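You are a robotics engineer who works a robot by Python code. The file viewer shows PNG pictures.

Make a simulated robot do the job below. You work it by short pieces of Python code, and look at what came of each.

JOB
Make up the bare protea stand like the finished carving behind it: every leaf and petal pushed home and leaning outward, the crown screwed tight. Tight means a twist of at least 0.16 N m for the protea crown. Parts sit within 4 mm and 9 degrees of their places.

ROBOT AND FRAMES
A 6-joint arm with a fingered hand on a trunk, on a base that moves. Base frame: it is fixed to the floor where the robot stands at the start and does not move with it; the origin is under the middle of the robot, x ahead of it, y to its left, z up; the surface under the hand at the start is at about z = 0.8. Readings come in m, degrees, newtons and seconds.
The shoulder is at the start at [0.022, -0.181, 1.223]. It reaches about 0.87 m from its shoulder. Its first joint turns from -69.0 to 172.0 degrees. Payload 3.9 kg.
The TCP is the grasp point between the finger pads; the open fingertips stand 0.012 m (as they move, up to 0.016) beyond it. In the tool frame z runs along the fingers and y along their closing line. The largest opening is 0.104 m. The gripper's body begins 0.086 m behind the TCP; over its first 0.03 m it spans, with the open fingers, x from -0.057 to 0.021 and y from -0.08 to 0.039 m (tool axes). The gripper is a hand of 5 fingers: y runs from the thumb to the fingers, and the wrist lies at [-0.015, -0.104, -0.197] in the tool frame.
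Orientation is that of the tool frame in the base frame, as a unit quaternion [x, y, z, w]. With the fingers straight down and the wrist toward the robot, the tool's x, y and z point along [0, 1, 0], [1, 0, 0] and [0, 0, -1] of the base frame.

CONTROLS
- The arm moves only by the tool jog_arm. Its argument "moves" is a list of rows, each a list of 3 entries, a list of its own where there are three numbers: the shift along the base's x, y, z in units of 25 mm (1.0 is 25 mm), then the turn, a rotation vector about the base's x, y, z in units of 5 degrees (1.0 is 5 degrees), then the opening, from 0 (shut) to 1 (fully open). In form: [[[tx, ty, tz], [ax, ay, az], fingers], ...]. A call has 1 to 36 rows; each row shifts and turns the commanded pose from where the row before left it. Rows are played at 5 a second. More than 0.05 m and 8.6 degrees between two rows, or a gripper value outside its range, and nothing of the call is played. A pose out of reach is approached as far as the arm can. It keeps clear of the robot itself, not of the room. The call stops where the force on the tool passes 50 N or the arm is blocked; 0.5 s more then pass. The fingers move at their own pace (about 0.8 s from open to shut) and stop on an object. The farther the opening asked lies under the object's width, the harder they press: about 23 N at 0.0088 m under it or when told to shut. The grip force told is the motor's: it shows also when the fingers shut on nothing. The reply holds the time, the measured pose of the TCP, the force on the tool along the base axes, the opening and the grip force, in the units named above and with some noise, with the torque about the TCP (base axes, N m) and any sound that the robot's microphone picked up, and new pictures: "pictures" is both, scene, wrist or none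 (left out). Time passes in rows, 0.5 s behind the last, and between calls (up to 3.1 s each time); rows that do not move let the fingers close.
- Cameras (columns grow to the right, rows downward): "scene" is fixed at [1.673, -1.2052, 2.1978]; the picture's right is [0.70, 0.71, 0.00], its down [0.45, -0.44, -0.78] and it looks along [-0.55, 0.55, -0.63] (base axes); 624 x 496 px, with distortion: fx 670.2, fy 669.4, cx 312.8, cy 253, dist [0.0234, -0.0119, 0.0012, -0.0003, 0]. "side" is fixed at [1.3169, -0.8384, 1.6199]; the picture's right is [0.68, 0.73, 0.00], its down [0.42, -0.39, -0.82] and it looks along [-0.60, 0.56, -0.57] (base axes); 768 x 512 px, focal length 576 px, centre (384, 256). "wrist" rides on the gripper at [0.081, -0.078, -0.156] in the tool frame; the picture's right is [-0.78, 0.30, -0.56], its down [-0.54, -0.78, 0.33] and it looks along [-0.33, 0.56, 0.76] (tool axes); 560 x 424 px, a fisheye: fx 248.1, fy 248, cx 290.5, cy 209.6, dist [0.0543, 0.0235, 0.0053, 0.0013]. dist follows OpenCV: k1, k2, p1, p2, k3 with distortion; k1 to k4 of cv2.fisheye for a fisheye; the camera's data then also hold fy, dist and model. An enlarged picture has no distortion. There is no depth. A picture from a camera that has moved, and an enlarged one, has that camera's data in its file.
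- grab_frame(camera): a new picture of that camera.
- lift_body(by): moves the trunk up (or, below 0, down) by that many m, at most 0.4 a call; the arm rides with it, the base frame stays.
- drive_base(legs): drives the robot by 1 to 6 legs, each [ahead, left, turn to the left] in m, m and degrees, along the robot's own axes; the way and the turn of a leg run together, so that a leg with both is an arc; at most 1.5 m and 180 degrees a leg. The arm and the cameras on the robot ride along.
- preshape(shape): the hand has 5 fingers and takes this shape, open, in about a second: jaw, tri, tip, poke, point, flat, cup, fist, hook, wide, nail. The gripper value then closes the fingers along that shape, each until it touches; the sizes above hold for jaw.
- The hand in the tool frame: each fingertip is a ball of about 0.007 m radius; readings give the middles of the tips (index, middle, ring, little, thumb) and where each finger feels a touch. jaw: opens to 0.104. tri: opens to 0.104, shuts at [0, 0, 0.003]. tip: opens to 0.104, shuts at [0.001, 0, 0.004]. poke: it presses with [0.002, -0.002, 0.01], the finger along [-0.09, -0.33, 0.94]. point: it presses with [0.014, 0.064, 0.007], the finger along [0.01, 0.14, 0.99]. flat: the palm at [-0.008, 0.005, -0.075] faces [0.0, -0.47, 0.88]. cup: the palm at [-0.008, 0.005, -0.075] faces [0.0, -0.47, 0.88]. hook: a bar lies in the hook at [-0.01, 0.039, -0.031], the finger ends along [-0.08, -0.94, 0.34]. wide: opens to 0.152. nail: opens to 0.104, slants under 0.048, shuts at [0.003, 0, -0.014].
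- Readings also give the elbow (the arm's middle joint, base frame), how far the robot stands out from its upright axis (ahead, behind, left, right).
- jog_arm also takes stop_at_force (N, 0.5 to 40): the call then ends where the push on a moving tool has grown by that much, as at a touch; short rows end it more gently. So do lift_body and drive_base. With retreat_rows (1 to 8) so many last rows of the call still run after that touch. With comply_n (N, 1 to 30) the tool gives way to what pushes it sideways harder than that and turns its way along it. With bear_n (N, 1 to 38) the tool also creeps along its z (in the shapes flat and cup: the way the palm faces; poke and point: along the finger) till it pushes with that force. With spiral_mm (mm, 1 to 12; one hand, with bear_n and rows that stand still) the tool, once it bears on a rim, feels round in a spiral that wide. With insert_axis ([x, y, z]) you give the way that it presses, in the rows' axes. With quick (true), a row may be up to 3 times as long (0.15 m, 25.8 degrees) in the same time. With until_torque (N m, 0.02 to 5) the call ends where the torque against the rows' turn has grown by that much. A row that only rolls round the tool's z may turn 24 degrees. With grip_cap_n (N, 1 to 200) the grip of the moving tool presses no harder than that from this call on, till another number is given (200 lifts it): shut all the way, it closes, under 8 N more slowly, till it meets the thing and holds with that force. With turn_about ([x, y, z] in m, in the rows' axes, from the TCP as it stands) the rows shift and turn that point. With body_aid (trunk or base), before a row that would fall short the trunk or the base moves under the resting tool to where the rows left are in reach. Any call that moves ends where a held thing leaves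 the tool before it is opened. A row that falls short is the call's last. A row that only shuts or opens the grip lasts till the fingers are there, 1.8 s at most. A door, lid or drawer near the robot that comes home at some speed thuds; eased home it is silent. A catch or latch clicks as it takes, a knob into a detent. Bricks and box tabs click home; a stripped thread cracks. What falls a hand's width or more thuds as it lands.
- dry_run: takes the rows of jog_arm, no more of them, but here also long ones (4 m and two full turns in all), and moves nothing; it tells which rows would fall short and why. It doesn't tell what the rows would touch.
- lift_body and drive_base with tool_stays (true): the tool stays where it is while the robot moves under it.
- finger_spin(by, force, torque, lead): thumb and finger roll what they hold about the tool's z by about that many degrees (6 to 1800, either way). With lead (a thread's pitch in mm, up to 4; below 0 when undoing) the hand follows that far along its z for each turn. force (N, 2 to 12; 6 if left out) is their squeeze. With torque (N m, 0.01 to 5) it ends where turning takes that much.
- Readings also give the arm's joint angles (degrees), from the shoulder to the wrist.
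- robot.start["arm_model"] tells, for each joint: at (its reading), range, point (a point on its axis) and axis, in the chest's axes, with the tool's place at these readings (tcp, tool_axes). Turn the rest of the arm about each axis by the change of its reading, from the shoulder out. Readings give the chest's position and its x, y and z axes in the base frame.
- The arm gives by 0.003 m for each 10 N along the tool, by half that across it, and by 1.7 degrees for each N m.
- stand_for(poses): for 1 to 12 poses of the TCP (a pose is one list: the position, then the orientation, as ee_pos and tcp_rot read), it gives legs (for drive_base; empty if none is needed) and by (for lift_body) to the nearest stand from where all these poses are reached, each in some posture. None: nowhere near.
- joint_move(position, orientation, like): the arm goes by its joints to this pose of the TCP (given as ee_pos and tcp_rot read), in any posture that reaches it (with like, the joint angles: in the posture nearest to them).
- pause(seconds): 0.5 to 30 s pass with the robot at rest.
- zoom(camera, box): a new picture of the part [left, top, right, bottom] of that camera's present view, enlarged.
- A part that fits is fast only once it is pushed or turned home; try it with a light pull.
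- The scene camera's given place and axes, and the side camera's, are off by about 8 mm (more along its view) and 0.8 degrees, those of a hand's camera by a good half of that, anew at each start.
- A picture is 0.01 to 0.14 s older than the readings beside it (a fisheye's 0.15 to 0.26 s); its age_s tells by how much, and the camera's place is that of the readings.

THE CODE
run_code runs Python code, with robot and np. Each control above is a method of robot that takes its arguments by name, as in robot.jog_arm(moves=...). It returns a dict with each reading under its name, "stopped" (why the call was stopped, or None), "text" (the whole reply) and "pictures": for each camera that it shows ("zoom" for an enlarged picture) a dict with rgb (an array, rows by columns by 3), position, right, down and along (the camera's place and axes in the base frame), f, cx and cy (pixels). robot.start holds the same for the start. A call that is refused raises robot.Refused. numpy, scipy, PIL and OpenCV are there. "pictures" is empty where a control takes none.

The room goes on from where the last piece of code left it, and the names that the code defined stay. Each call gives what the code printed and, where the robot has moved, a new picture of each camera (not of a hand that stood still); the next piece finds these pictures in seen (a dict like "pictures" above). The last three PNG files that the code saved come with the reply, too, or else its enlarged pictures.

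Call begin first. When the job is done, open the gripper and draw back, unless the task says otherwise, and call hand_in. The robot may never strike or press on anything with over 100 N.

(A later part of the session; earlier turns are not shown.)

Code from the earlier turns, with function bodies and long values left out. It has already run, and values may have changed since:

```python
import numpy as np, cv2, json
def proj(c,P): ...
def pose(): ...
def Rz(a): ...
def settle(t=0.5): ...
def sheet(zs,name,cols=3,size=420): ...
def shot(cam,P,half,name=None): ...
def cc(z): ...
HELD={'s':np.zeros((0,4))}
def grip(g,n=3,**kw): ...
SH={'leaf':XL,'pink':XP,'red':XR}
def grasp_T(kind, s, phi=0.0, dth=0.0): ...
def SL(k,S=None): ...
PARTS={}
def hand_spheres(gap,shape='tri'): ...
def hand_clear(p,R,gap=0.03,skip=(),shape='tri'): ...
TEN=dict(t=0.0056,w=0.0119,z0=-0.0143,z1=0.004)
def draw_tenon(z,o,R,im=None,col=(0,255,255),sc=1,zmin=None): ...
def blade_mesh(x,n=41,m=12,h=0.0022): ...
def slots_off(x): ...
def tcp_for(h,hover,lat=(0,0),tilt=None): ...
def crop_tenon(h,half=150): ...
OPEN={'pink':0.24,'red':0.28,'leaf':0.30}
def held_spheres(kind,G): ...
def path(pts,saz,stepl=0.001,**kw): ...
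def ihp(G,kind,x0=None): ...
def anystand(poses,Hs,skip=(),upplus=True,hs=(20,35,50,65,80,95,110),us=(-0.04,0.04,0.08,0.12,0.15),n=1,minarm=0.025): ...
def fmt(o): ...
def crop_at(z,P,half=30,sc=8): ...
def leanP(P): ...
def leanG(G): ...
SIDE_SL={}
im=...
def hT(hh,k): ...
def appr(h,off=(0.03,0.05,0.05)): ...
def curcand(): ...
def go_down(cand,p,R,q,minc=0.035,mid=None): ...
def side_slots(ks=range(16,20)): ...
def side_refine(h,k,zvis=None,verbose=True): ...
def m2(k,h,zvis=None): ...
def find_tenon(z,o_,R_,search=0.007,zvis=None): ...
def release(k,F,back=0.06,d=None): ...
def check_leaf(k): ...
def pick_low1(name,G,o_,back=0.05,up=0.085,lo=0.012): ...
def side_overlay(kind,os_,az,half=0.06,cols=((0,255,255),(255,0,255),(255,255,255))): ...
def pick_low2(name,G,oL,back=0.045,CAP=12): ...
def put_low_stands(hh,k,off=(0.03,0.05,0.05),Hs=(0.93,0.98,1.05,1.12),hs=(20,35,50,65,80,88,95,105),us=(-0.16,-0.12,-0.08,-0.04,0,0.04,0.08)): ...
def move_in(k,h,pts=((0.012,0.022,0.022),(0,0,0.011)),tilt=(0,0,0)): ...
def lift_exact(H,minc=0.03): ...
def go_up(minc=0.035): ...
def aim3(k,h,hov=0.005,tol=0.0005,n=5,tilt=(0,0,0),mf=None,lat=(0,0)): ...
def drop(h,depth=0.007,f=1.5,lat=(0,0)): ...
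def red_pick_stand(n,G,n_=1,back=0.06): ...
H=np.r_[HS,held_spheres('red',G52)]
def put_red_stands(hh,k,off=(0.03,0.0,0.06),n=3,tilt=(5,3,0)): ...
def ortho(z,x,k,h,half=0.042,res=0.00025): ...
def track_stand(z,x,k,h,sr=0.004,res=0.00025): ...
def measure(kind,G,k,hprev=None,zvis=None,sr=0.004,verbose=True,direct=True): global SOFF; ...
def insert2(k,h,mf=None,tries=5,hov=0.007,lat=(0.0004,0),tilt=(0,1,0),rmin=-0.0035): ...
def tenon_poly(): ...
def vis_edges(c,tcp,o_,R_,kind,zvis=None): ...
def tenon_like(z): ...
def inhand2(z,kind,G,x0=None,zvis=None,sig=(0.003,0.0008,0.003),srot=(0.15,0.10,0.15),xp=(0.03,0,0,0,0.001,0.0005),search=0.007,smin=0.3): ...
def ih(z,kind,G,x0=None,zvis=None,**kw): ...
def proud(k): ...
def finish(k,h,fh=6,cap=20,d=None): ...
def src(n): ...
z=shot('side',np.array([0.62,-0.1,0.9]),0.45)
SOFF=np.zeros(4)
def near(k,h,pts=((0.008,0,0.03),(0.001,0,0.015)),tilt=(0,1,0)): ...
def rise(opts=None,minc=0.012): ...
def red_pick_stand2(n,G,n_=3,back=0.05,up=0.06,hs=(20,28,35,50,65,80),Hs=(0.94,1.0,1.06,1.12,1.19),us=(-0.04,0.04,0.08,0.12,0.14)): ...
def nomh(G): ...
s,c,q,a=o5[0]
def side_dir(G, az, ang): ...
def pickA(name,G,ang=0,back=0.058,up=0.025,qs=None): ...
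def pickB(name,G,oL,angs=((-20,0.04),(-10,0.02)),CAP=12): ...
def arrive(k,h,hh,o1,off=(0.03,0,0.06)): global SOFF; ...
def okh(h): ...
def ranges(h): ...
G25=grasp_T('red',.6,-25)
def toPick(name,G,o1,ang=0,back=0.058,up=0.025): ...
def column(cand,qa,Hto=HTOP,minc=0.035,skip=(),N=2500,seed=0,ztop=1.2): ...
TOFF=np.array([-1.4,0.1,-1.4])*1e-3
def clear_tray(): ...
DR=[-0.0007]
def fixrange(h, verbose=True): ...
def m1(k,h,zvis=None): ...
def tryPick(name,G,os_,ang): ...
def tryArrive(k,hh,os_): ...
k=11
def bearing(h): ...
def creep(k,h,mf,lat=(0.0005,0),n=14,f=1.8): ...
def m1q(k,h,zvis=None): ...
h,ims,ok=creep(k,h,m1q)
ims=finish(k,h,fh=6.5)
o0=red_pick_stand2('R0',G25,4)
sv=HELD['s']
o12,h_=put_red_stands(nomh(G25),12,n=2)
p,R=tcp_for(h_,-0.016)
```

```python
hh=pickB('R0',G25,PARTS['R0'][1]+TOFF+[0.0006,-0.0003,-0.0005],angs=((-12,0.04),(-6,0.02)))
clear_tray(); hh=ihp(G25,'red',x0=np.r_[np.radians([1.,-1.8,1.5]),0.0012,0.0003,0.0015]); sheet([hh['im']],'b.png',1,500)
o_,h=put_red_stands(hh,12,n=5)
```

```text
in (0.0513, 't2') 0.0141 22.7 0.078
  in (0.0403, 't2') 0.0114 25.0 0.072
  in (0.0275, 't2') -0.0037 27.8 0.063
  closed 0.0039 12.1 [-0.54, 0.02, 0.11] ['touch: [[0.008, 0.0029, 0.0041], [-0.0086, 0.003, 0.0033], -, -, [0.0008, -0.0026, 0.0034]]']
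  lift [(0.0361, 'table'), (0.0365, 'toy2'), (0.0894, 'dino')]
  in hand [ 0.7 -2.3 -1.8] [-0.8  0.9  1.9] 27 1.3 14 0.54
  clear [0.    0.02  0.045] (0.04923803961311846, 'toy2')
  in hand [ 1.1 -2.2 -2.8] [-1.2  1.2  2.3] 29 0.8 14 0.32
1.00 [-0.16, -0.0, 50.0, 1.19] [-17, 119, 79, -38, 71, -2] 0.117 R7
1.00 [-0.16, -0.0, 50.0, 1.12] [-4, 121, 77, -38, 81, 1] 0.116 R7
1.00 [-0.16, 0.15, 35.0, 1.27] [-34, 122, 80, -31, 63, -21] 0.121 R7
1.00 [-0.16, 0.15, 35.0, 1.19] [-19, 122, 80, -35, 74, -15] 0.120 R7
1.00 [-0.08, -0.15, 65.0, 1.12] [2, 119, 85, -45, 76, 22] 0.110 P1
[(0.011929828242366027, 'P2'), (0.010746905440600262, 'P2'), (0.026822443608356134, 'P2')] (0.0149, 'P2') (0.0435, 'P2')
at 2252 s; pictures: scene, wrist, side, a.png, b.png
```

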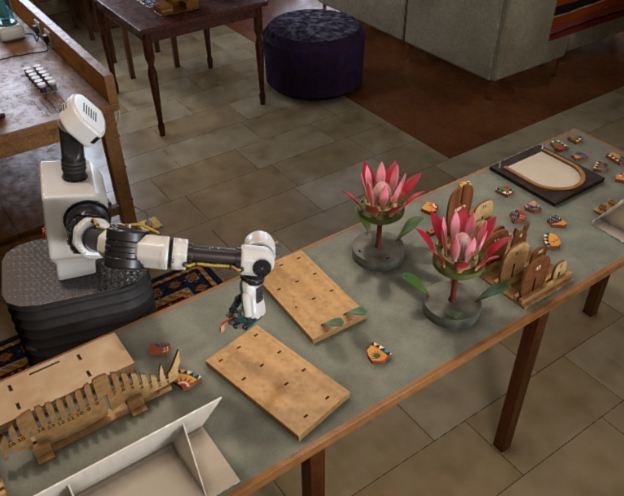

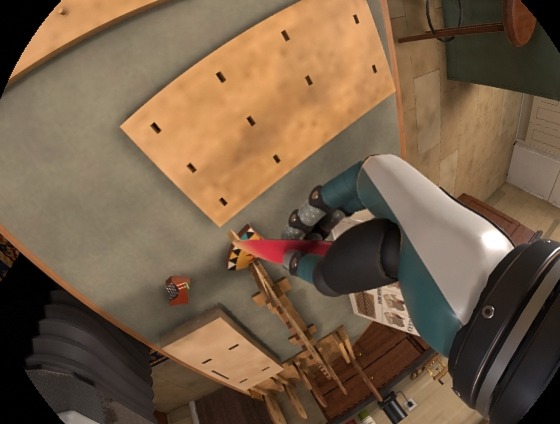

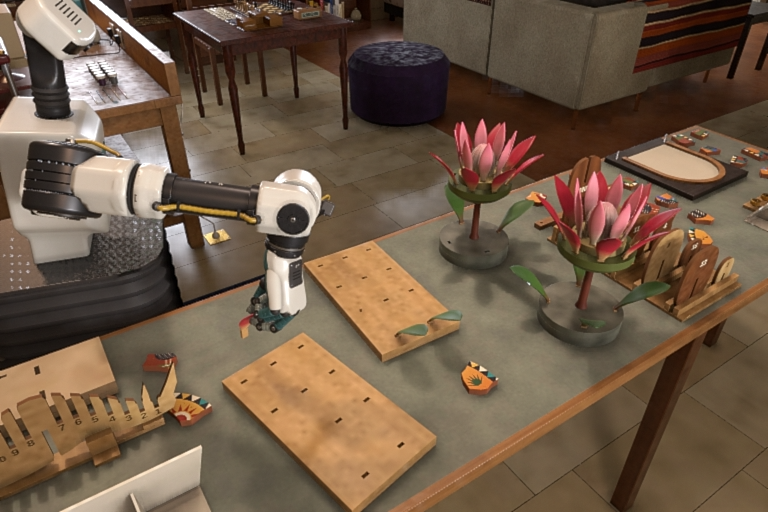

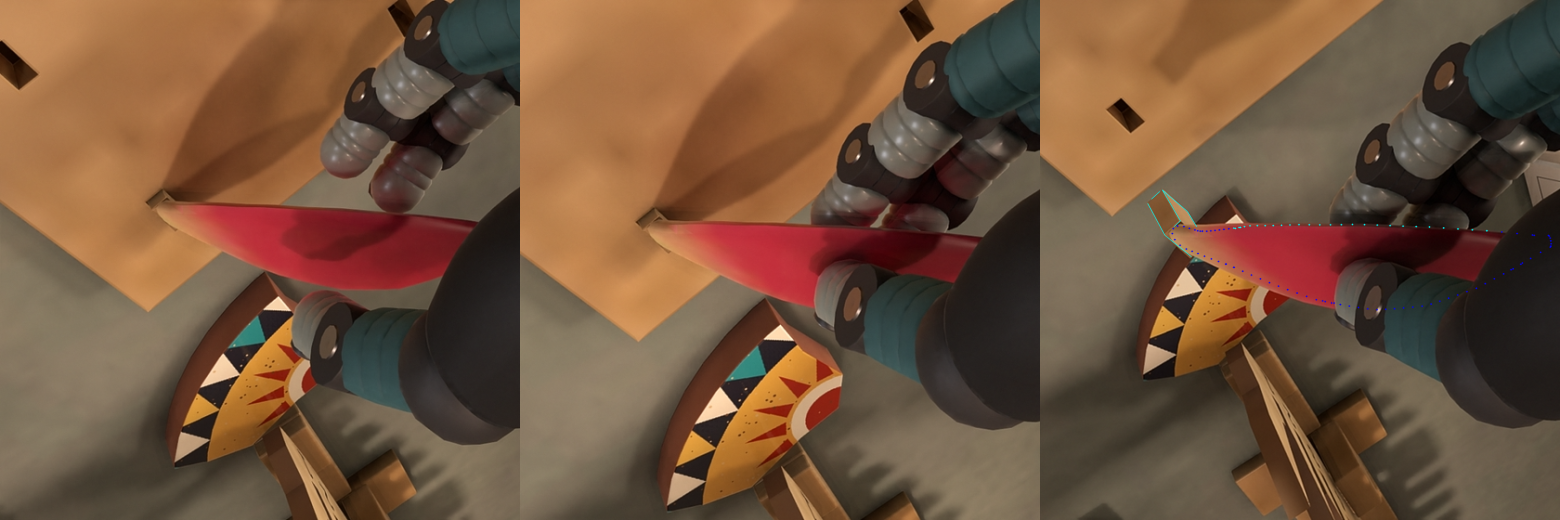

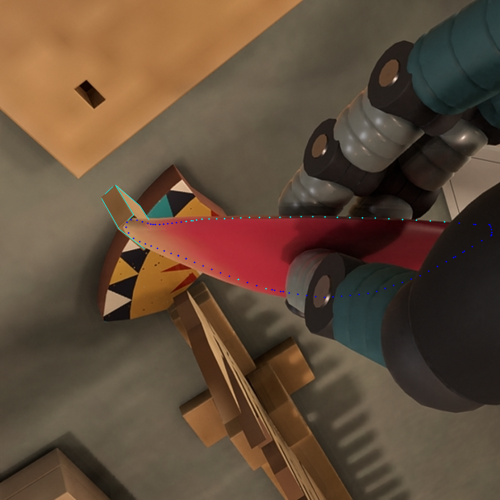

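```python
k=12; h=tryArrive(k,hh,[o_[2]]+o_); h0=h
h=near(k,h); hs=side_refine(dict(h),k); h=fixrange(h); print(ranges(h))
sheet([h['im'],crop_tenon(h,170),hs['sim']],'a.png',3,520)
```

```text
(0.026828342678076964, 'P2')
err [26.6  0.7 56.4] rot [-0.1  0.7  0.8] | hand [ 1.7 -2.4 -3.7] [-0.6  1.1  4.5] 28 1.1 14 0.5 | stand [-0.1 -0.9 -0.   0. ] [12] 
  move [(0.0149, 'P2'), (0.0179, 'P3'), (0.0303, 'R7')]
err [ 9.6  8.5 33.8] rot [ 2.2  1.4 -2.4] | hand [ 2.2  0.8 -2.9] [-1.1  0.6  2. ] 29 1.3 14 0.48 | stand [-0.5 -0.3 -0.   0. ] [12] trk [0.14 0.04] 0.68
  move [(0.0105, 'P2'), (0.0115, 'P3'), (0.03, 'crown')]
err [ 3.4 -1.9 14.4] rot [-2.5 -0.8 -2.5] | hand [2.  0.3 0.6] [-1.1  0.8  1.9] 34 1.3 14 0.33 | stand [ 0.  -0.7 -0.   0. ] [12] trk [ 0.11 -0.11] 0.53
   two views [ 4.08  0.44 17.37] depth -3.8 residual 0.45 score 2.41
   known range [ 3.74 -0.44 16.35] depth -2.4 ray [-0.16 -0.59 -0.79]
[252.6 250.2 250.9]
at 2278 s; pictures: scene, wrist, side, a.png
```

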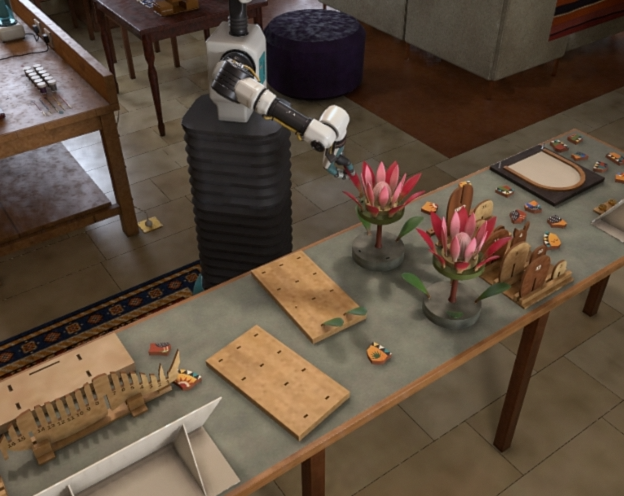

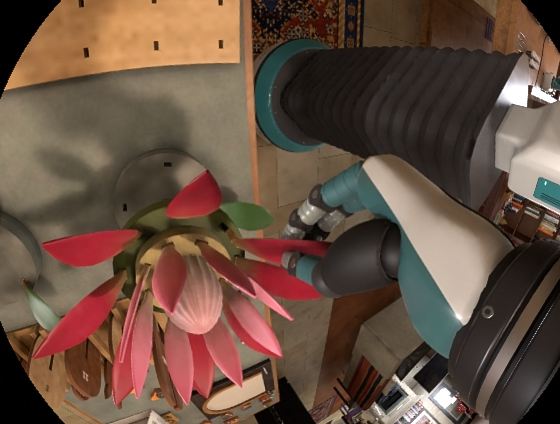

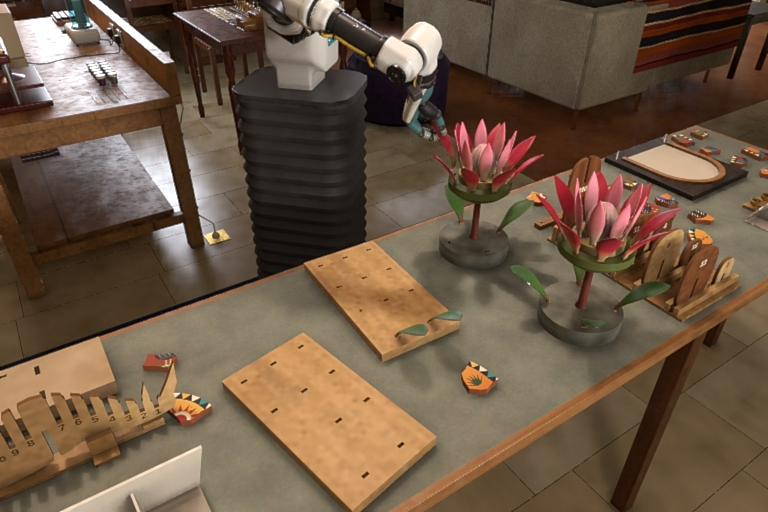

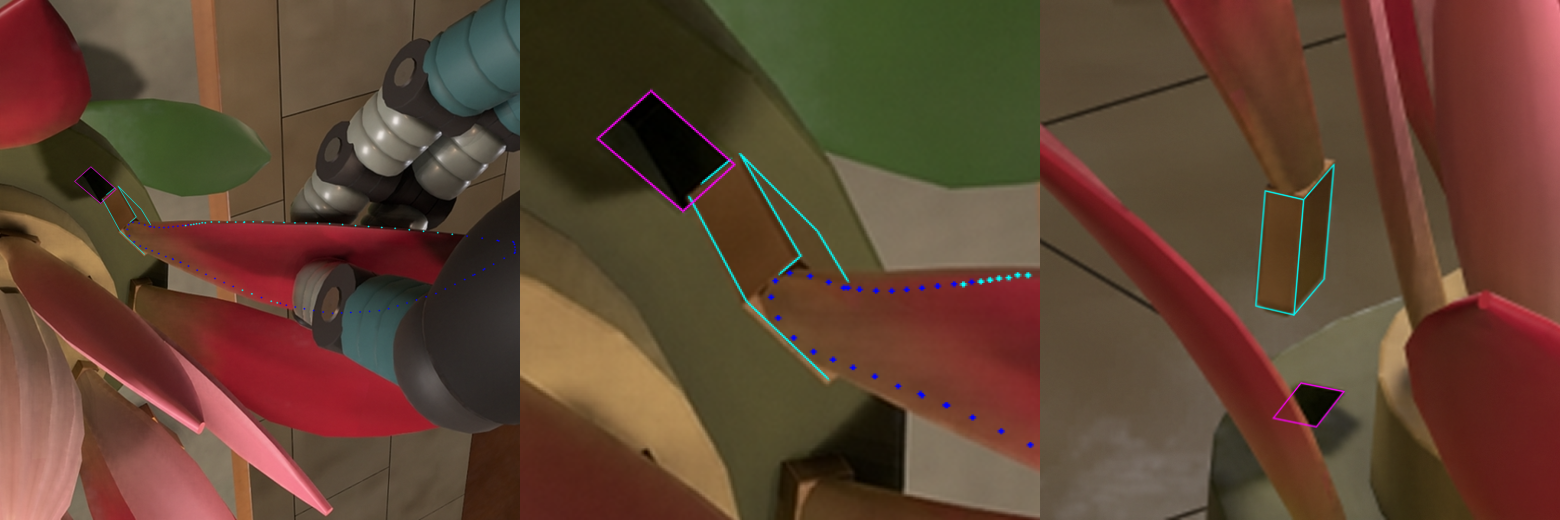

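```python
h=m2(k,h); h,ok=aim3(k,h,hov=0.008,tol=0.0009,n=3,tilt=(0,1,0),mf=m2,lat=(0.0004,0)); rg=ranges(h); print(ok,rg)
DR[0]=float(np.clip((rg[1]-rg[2])/1000,-0.003,0.001)); print(DR)
s0=h['sim']; h=m1(k,h)
h,ims,ok=creep(k,h,m1q); print(ok); sheet([s0]+ims[-7:],'a.png',4,380)
```

```text
err [ 3.3 -2.3 14.1] rot [-2.7 -1.  -2.3] | hand [ 1.8 -0.1  0.6] [-0.8  0.7  2.2] 33 1.2 14 0.4 | stand [ 0.1 -0.8 -0.   0. ] [12] trk [-0.07  0.17] 0.96
   two views [ 4.11  0.58 17.9 ] depth -4.9 residual 0.1 score 2.42
err [-0.3 -1.9  6.9] rot [ 0.5  1.2 -0. ] | hand [2.1 0.4 0.4] [-0.8 -0.1  0.7] 36 2.1 14 0.36 | stand [-0.   0.7 -0.   0. ] ['t'] TRACKED 0.79
   two views [ 0.16 -0.46  9.08] depth -2.6 residual 0.01 score 2.44
True [249.5 246.9 249.4]
[-0.0025]
err [-0.3 -2.   7. ] rot [0.6 1.2 0.1] | hand [2.1 0.3 0.2] [-0.8 -0.   0.7] 33 1.6 14 0.5 | stand [ 0.   0.6 -0.   0. ] ['t'] TRACKED 0.79
   known range [ 0.18 -0.56  9.08] depth -2.6 ray [-0.17 -0.56 -0.81]
  step -3.0 False [ 0.   0.1 -0. ] [ 0.2 -0.2  8.5] [-0.3  2.   1.3]
  step -3.0 False [ 0.   0.5 -0.5] [-0.5 -0.6  4.4] [-0.1  2.1  1.7]
  step -3.0 False [0.  0.1 0.3] [0.8 0.2 1.3] [-0.4  1.9  4. ]
  step -2.0 False [-0.3  0.1 -0.1] [-0.  -1.7 -2.6] [-0.2  1.8  4.1]
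  step -1.5 False [ 0.  -0.1 -0. ] [-0.   1.  -2.5] [2.5 3.8 2.6]
  step -2.0 False [ 0.   0.2 -0.2] [-0.2 -0.2 -3.4] [-0.5  3.7  0.5]
  step -2.0 False [0.1 0.  0.2] [-0.8 -0.9 -7.7] [-0.6  4.6 -0. ]
True
at 2292 s; pictures: scene, wrist, side, a.png
```

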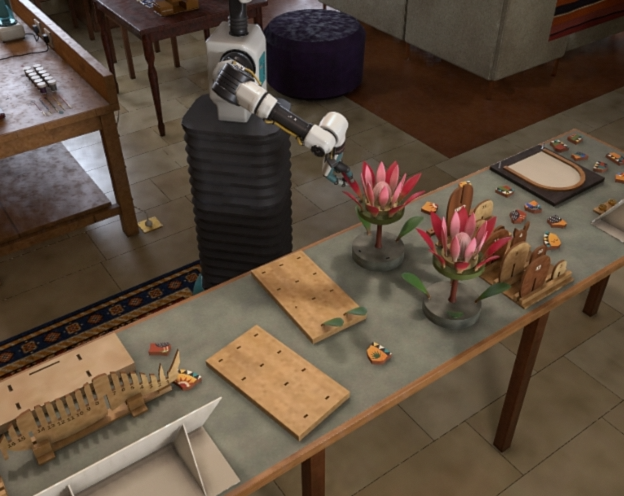

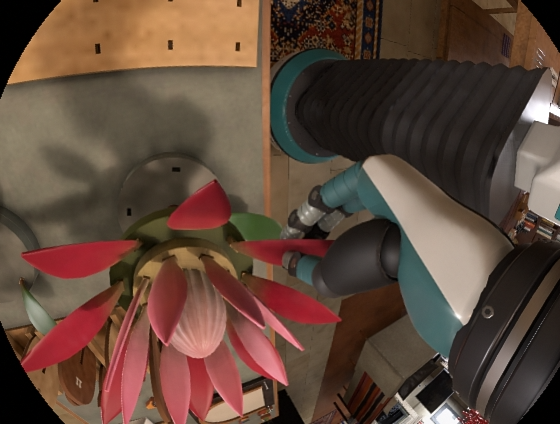

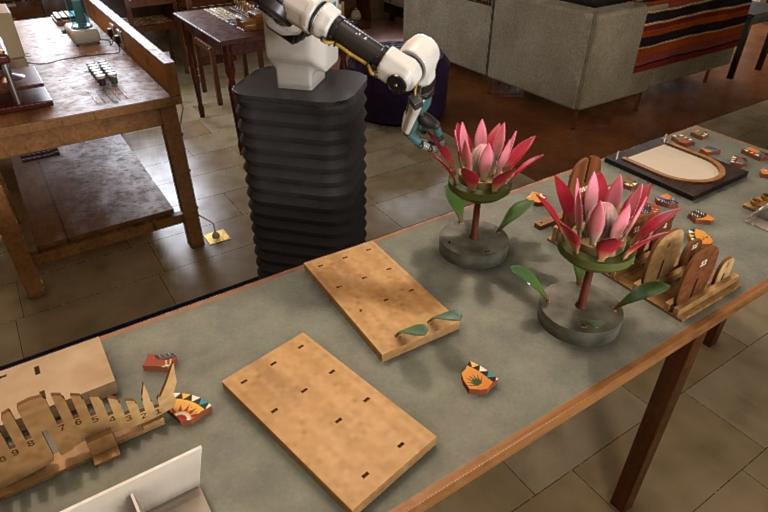

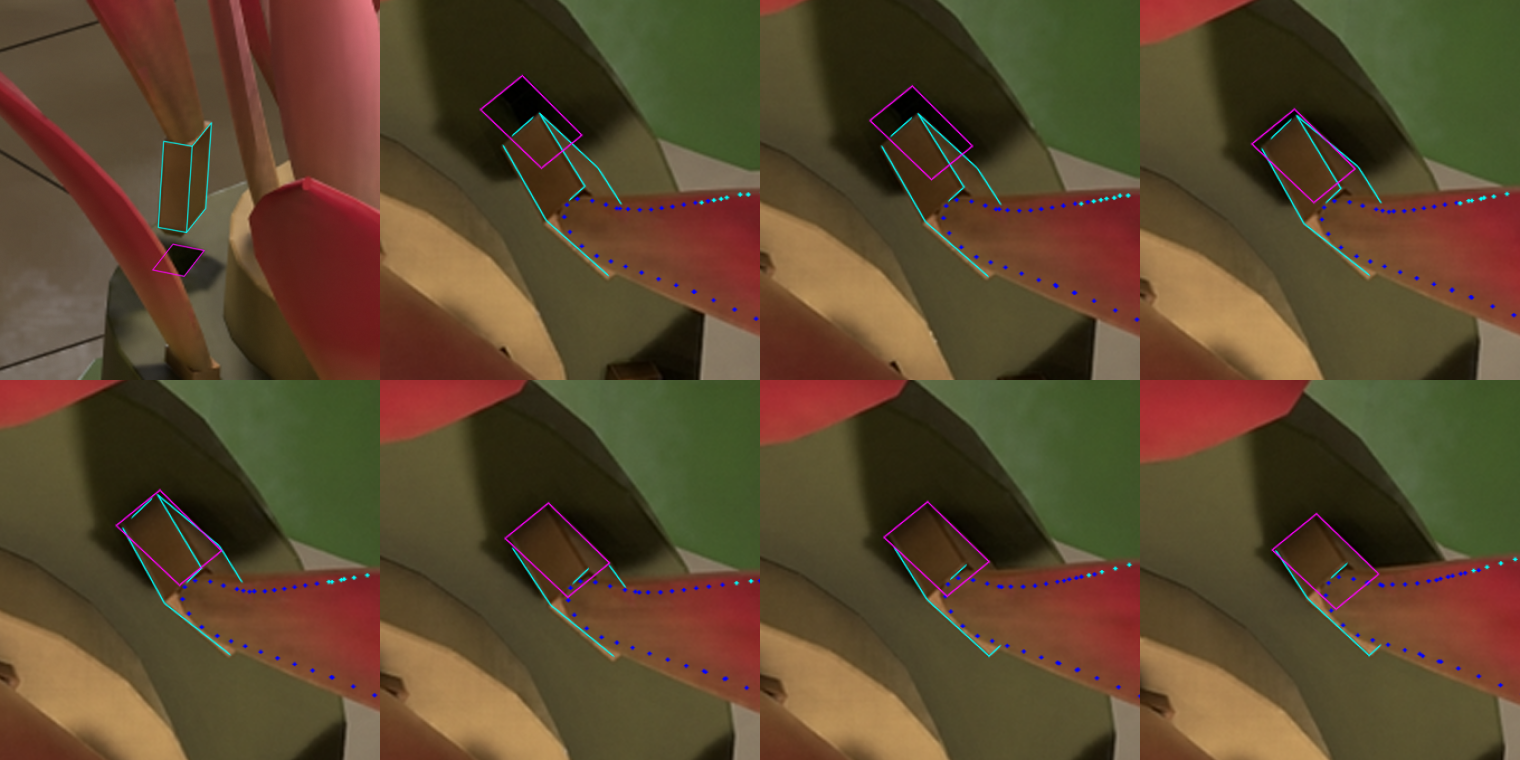

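```python
ims=finish(k,h,fh=6.5); sheet(ims,'a.png',4,400)
```

```text
home 1.5:[0.1, -0.4, 1.4] 4.1:[0.8, -0.2, 2.4] 5.5:[0.9, 0.4, 3.4] 5.9:[0.7, 0.3, 4.7] 4.1:[1.6, 0.5, 7.0]
  retreat [-0.3 -0.1  0.7] [(0.0221, 'P2'), (0.0247, 'P3'), (0.0466, 'R7')]
  seat [ 0.7 -0.2  0.4 -0.2 -0.2  2.9] [63] 0.51
at 2307 s; pictures: scene, wrist, side, a.png
```

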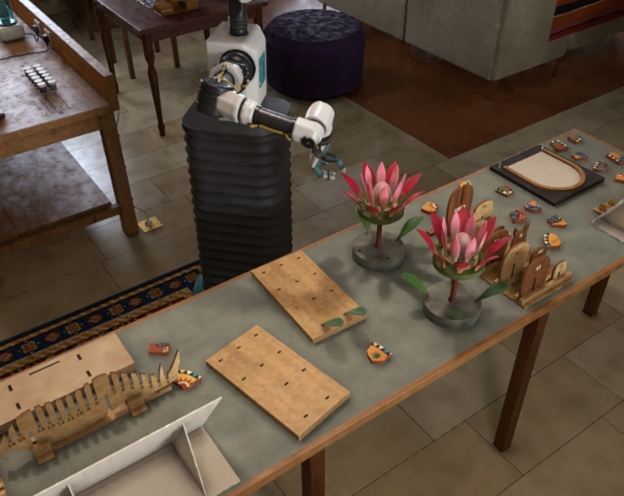

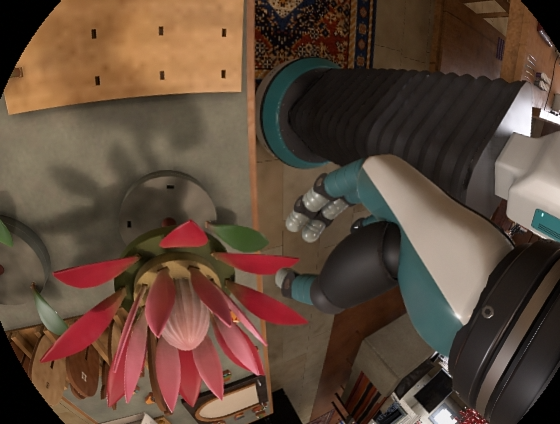

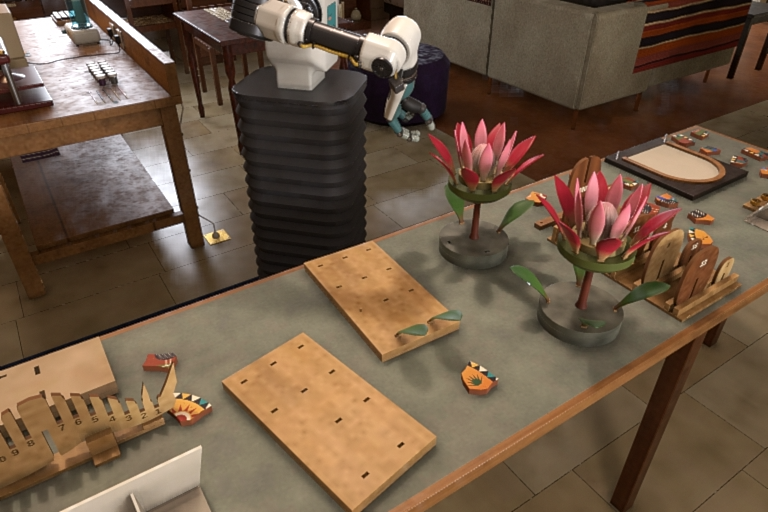

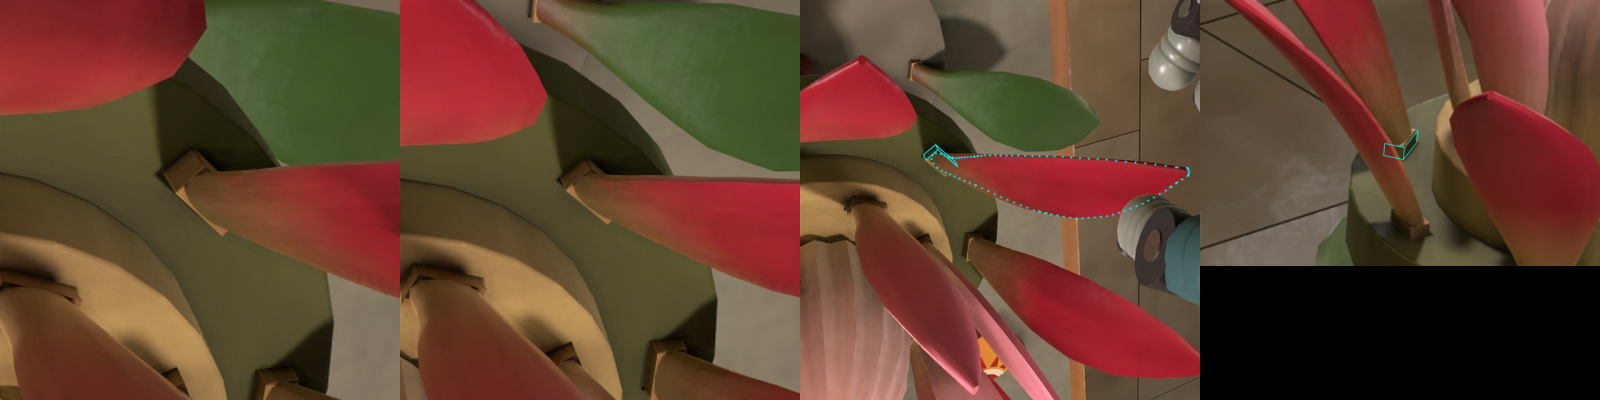

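```python
def proud2(k,half=0.012):
    saz=SL(k)[1]; z=shot('side',SIDE_SL[k]+[0,0,0.004],half); return [np.asarray(z['rgb']),draw_tenon(z,SIDE_SL[k],Rz(saz),zmin=0)]
so=slots_off(SOFF)[12][0]
ims=proud2(12)+[np.asarray(shot('wrist',so+[0,0,0.003],0.012)['rgb'])]+proud2(13)+[np.asarray(shot('wrist',slots_off(SOFF)[11][0]+[0,0,0.003],0.012)['rgb'])]
sheet(ims,'a.png',3,500)
```

```text
at 2307 s; pictures: a.png
```

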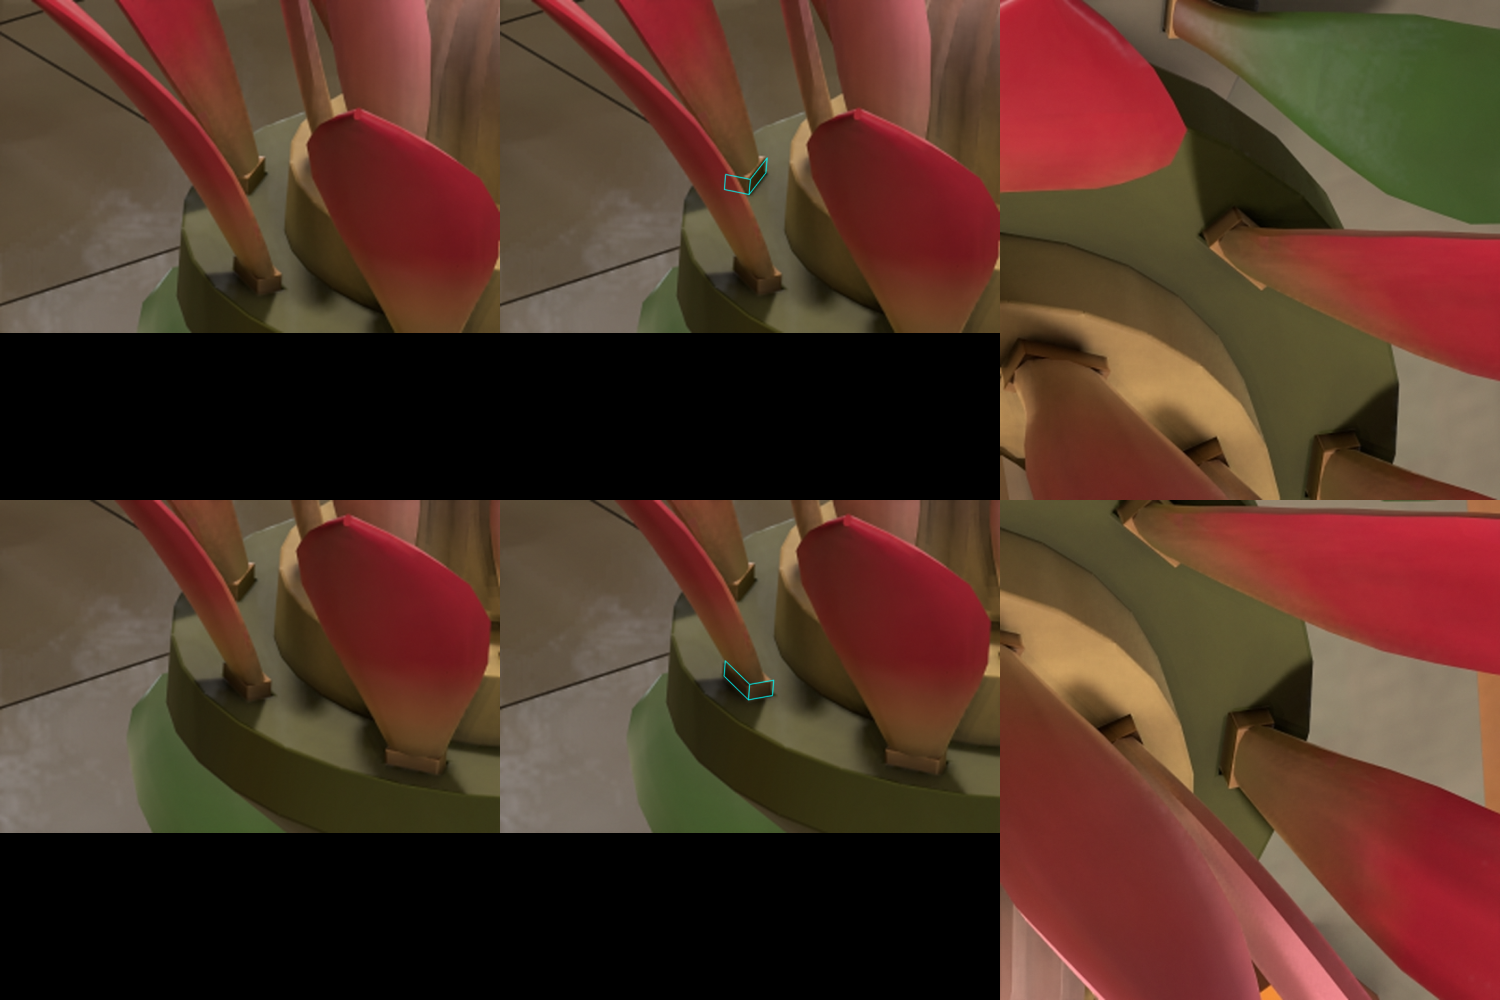

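```python
rise(); PARTS0={k:list(v) for k,v in PARTS.items()}
import time; t0=time.time()
sv=HELD['s']
def put_eval(G,k,Hs=(0.91,0.95,1.0,1.08),hs=(-10,5,20,35,50,65,80,95),us=(-0.16,-0.08,0,0.08,0.12)):
    HELD['s']=held_spheres('leaf',G); h=hT(nomh(G),k); p,R=tcp_for(h,-0.017)
    c1=hand_clear(p,R,gap=0.03)[0]; c2=hand_clear(*tcp_for(h,0.008),gap=0.01)[0]; c3=hand_clear(p-R.apply([0,0,0.05]),R,gap=0.03)[0]
    if min(c1[0],c2[0])<0.003: return (c1,c2,c3,None)
    o_=anystand([(p,R),tcp_for(h,0.015),(p-R.apply([0,0,0.05]),R)],Hs,us=us,hs=hs,n=1,minarm=0.035); return (c1,c2,c3,fmt(o_) if o_ else None)
for s_ in (0.42,0.68):
  for ph in (-70,-55,-40,-20,0,20,40,55,70):
    print(s_,ph,put_eval(grasp_T('leaf',s_,ph),16))
HELD['s']=sv; print(time.time()-t0)
```

```text
rise [-0.01  -0.018  0.071] 0.023 0.074
0.42 -70 ((-0.0244, 'rack2'), (-0.0058, 'hind'), (-0.0302, 'hind'), None)
0.42 -55 ((0.0008, 'rack2'), (0.0008, 'rack2'), (-0.0332, 'rack2'), None)
0.42 -40 ((-0.0012, 'M9'), (-0.0018, 'M9'), (-0.0427, 'M9'), None)
0.42 -20 ((-0.052, 'M10'), (-0.0403, 'M10'), (-0.0417, 'M10'), None)
0.42 0 ((-0.0107, 'R5'), (-0.0052, 'R5'), (-0.0186, 'M11'), None)
0.42 20 ((0.0029, 'M10'), (0.0025, 'M10'), (0.0024, 'M11'), None)
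0.42 40 ((0.013, 'R6'), (0.0039, 'R6'), (0.0267, 'M18'), '1.00 [0.08, 0.38, 5.0, 0.95] [9, 120, 91, -29, 67, -134] 0.078 R7')
0.42 55 ((0.02, 'sbase'), (0.0275, 'R6'), (0.0527, 'M18'), '1.00 [-0.08, 0.22, 20.0, 0.91] [7, 122, 78, -16, 57, -126] 0.108 R6')
0.42 70 ((0.0158, 'sbase'), (0.0317, 'sbase'), (0.0441, 'sbase'), '0.94 [-0.16, 0.22, 20.0, 0.91] [-4, 124, 71, 5, 47, -134] 0.075 t1')
0.68 -70 ((-0.0005, 'rack2'), (0.0046, 'hind'), (-0.0302, 'hind'), None)
0.68 -55 ((-0.0188, 'M9'), (-0.0332, 'M9'), (-0.0189, 'M9'), None)
0.68 -40 ((-0.0427, 'M9'), (-0.0289, 'M9'), (-0.0404, 'M9'), None)
0.68 -20 ((-0.0375, 'M10'), (-0.0345, 'M10'), (-0.0417, 'M3'), None)
0.68 0 ((-0.0465, 'M11'), (-0.028, 'M11'), (-0.0387, 'M11'), None)
0.68 20 ((-0.0125, 'M11'), (-0.0002, 'M11'), (-0.009, 'M11'), None)
0.68 40 ((-0.0019, 'M11'), (-0.0083, 'M11'), (0.0045, 'M18'), None)
0.68 55 ((0.0328, 'M18'), (0.0337, 'M18'), (0.0305, 'M18'), '1.00 [0.12, 0.3, 5.0, 0.91] [24, 117, 104, -26, 61, -112] 0.107 t1')
0.68 70 ((0.041, 'sbase'), (0.0475, 'M18'), (0.0543, 'M18'), '1.00 [0.0, 0.38, 5.0, 1.0] [-17, 123, 82, 7, 51, -143] 0.098 t1')
8.4524507522583
at 2311 s; pictures: scene, wrist, side
```

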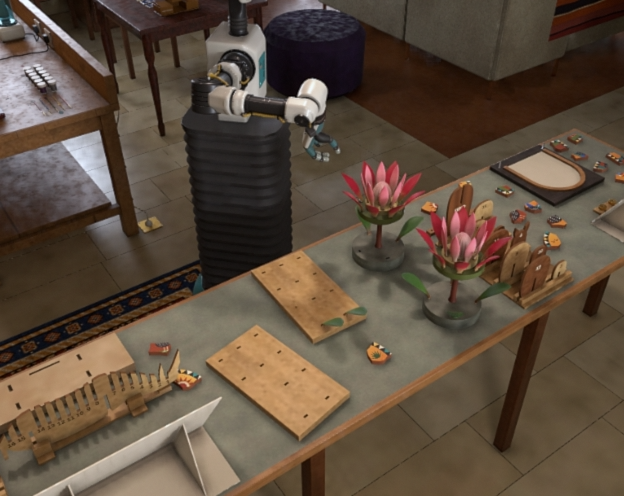

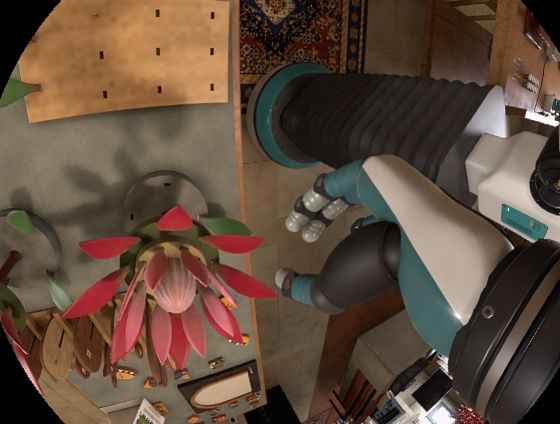

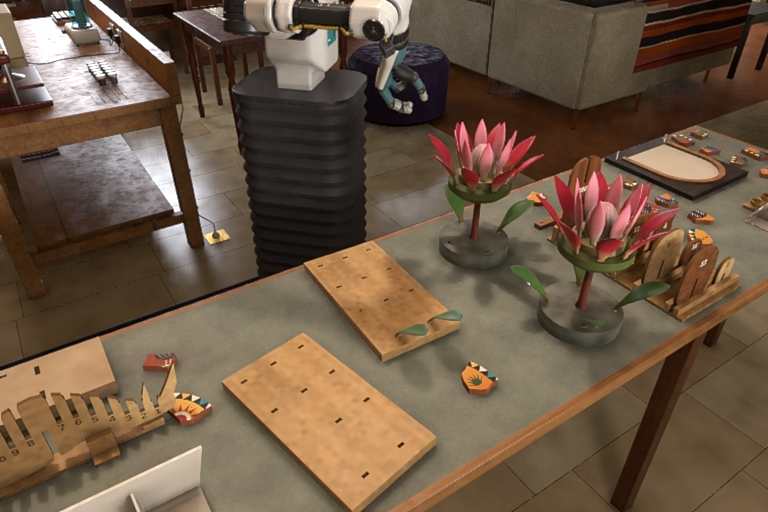

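```python
grip(0.03,4); z=robot.grab_frame(camera='wrist')['pictures']['wrist']; c=cc(z); p,R=pose()
im=cv2.resize(np.asarray(z['rgb']),None,fx=3,fy=3,interpolation=cv2.INTER_CUBIC)
ims=[]
for s_ in (0.42,0.55,0.68):
  for ph in (52,62,75):
    G=grasp_T('leaf',s_,ph); oT,RT=nomh(G)['T']; o_w=p+R.apply(oT); Rw=R*RT; i2=im.copy()
    T_=np.array([[a*0.003,b*0.006,zz] for a in(-1,1) for b in(-1,1) for zz in(TEN['z0'],TEN['z1'])])
    px=(proj(c,o_w+Rw.apply(T_))+0.5)*3; cv2.polylines(i2,[cv2.convexHull(px.astype(np.int32))],True,(0,255,255),2)
    M=blade_mesh(SH['leaf']); px=(proj(c,o_w+Rw.apply(M.reshape(-1,3)))+0.5)*3
    for u,v in px[::3]: cv2.circle(i2,(int(u),int(v)),1,(0,255,0),-1)
    cv2.putText(i2,'%.2f %d'%(s_,ph),(680,560),0,1.2,(255,255,0),2); ims.append(i2[500:1100,650:1250])
sheet(ims,'a.png',3,430)
grip(OPEN['leaf'],3)
def los(cam,P,S,rad):
    u=P-cam; L=np.linalg.norm(u); u/=L; t=np.clip((S-cam)@u,0,L-0.012); return (np.linalg.norm(S-cam-t[:,None]*u,axis=1)-rad).min()
H=hand_spheres(0.006,'tri')
for k_ in (16,19):
 for s_ in (0.42,0.55,0.68):
  out=[]
  for ph in (52,62,75):
    G=grasp_T('leaf',s_,ph); h=hT(nomh(G),k_); p_,R_=tcp_for(h,0.006); S=p_+R_.apply(H[:,:3]); P=SL(k_)[0]+[0,0,0.006]
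    out.append((ph,round(los(np.array([1.3169,-0.8384,1.6199]),P,S,H[:,3]),3),round(los(np.array([1.673,-1.2052,2.1978]),P,S,H[:,3]),3)))
  print(k_,s_,out)
```

```text
Traceback (most recent call last):
  File "code262", line 1, in <module>
    grip(0.03,4); z=robot.grab_frame(camera='wrist')['pictures']['wrist']; c=cc(z); p,R=pose()
                                                                             ~~^^^
  File "code26", line 13, in cc
    if z['cam']=='wrist': return cal(z)
       ~^^^^^^^
KeyError: 'cam'
at 2314 s; pictures: scene, wrist, side
```

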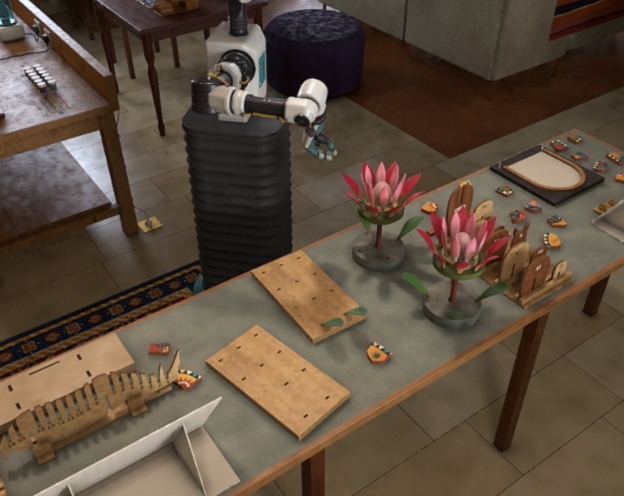

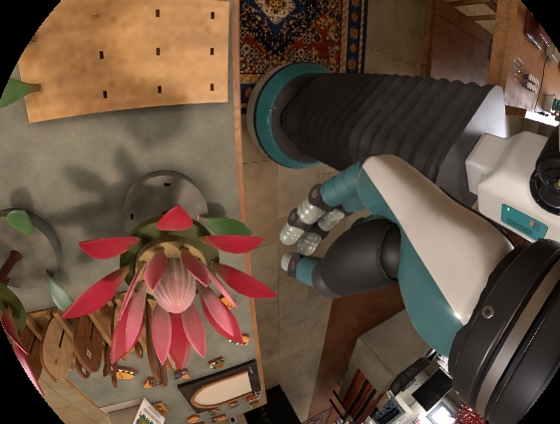

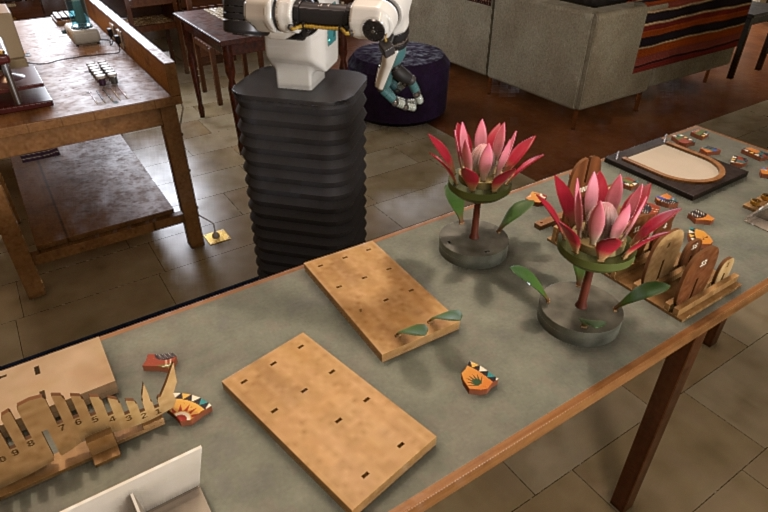

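```python
p,R=pose(); z=shot('wrist',p+R.apply([-0.015,0.0,0.02]),0.075); c=cc(z); im=np.asarray(z['rgb']); print(im.shape)
ims=[]
for s_ in (0.42,0.55,0.68):
  for ph in (52,62,75):
    G=grasp_T('leaf',s_,ph); oT,RT=nomh(G)['T']; o_w=p+R.apply(oT); Rw=R*RT; i2=im.copy()
    T_=np.array([[a*0.003,b*0.006,zz] for a in(-1,1) for b in(-1,1) for zz in(TEN['z0'],TEN['z1'])])
    px=proj(c,o_w+Rw.apply(T_)); cv2.polylines(i2,[cv2.convexHull(px.astype(np.int32))],True,(0,255,255),2)
    M=blade_mesh(SH['leaf']); px=proj(c,o_w+Rw.apply(M.reshape(-1,3)))
    for u,v in px[::3]: cv2.circle(i2,(int(u),int(v)),1,(0,255,0),-1)
    cv2.putText(i2,'%.2f %d'%(s_,ph),(20,40),0,1.0,(255,255,0),2); ims.append(i2)
sheet(ims,'a.png',3,430)
def los(cam,P,S,rad):
    u=P-cam; L=np.linalg.norm(u); u/=L; t=np.clip((S-cam)@u,0,L-0.012); return (np.linalg.norm(S-cam-t[:,None]*u,axis=1)-rad).min()
H=hand_spheres(0.006,'tri')
for k_ in (16,19):
 for s_ in (0.42,0.55,0.68):
  out=[]
  for ph in (52,62,75):
    G=grasp_T('leaf',s_,ph); h=hT(nomh(G),k_); p_,R_=tcp_for(h,0.006); S=p_+R_.apply(H[:,:3]); P=SL(k_)[0]+[0,0,0.006]
    out.append((ph,round(float(los(np.array([1.3169,-0.8384,1.6199]),P,S,H[:,3])),3),round(float(los(np.array([1.673,-1.2052,2.1978]),P,S,H[:,3])),3)))
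  print(k_,s_,out)
```

```text
(560, 560, 3)
16 0.42 [(52, -0.006, 0.0), (62, -0.0, 0.004), (75, 0.002, 0.004)]
16 0.55 [(52, -0.013, -0.002), (62, -0.001, 0.008), (75, 0.004, 0.007)]
16 0.68 [(52, -0.009, -0.008), (62, -0.008, 0.003), (75, -0.002, 0.006)]
19 0.42 [(52, 0.036, 0.035), (62, 0.035, 0.033), (75, 0.033, 0.031)]
19 0.55 [(52, 0.047, 0.045), (62, 0.046, 0.044), (75, 0.044, 0.042)]
19 0.68 [(52, 0.058, 0.056), (62, 0.057, 0.054), (75, 0.055, 0.052)]
at 2314 s; pictures: a.png
```

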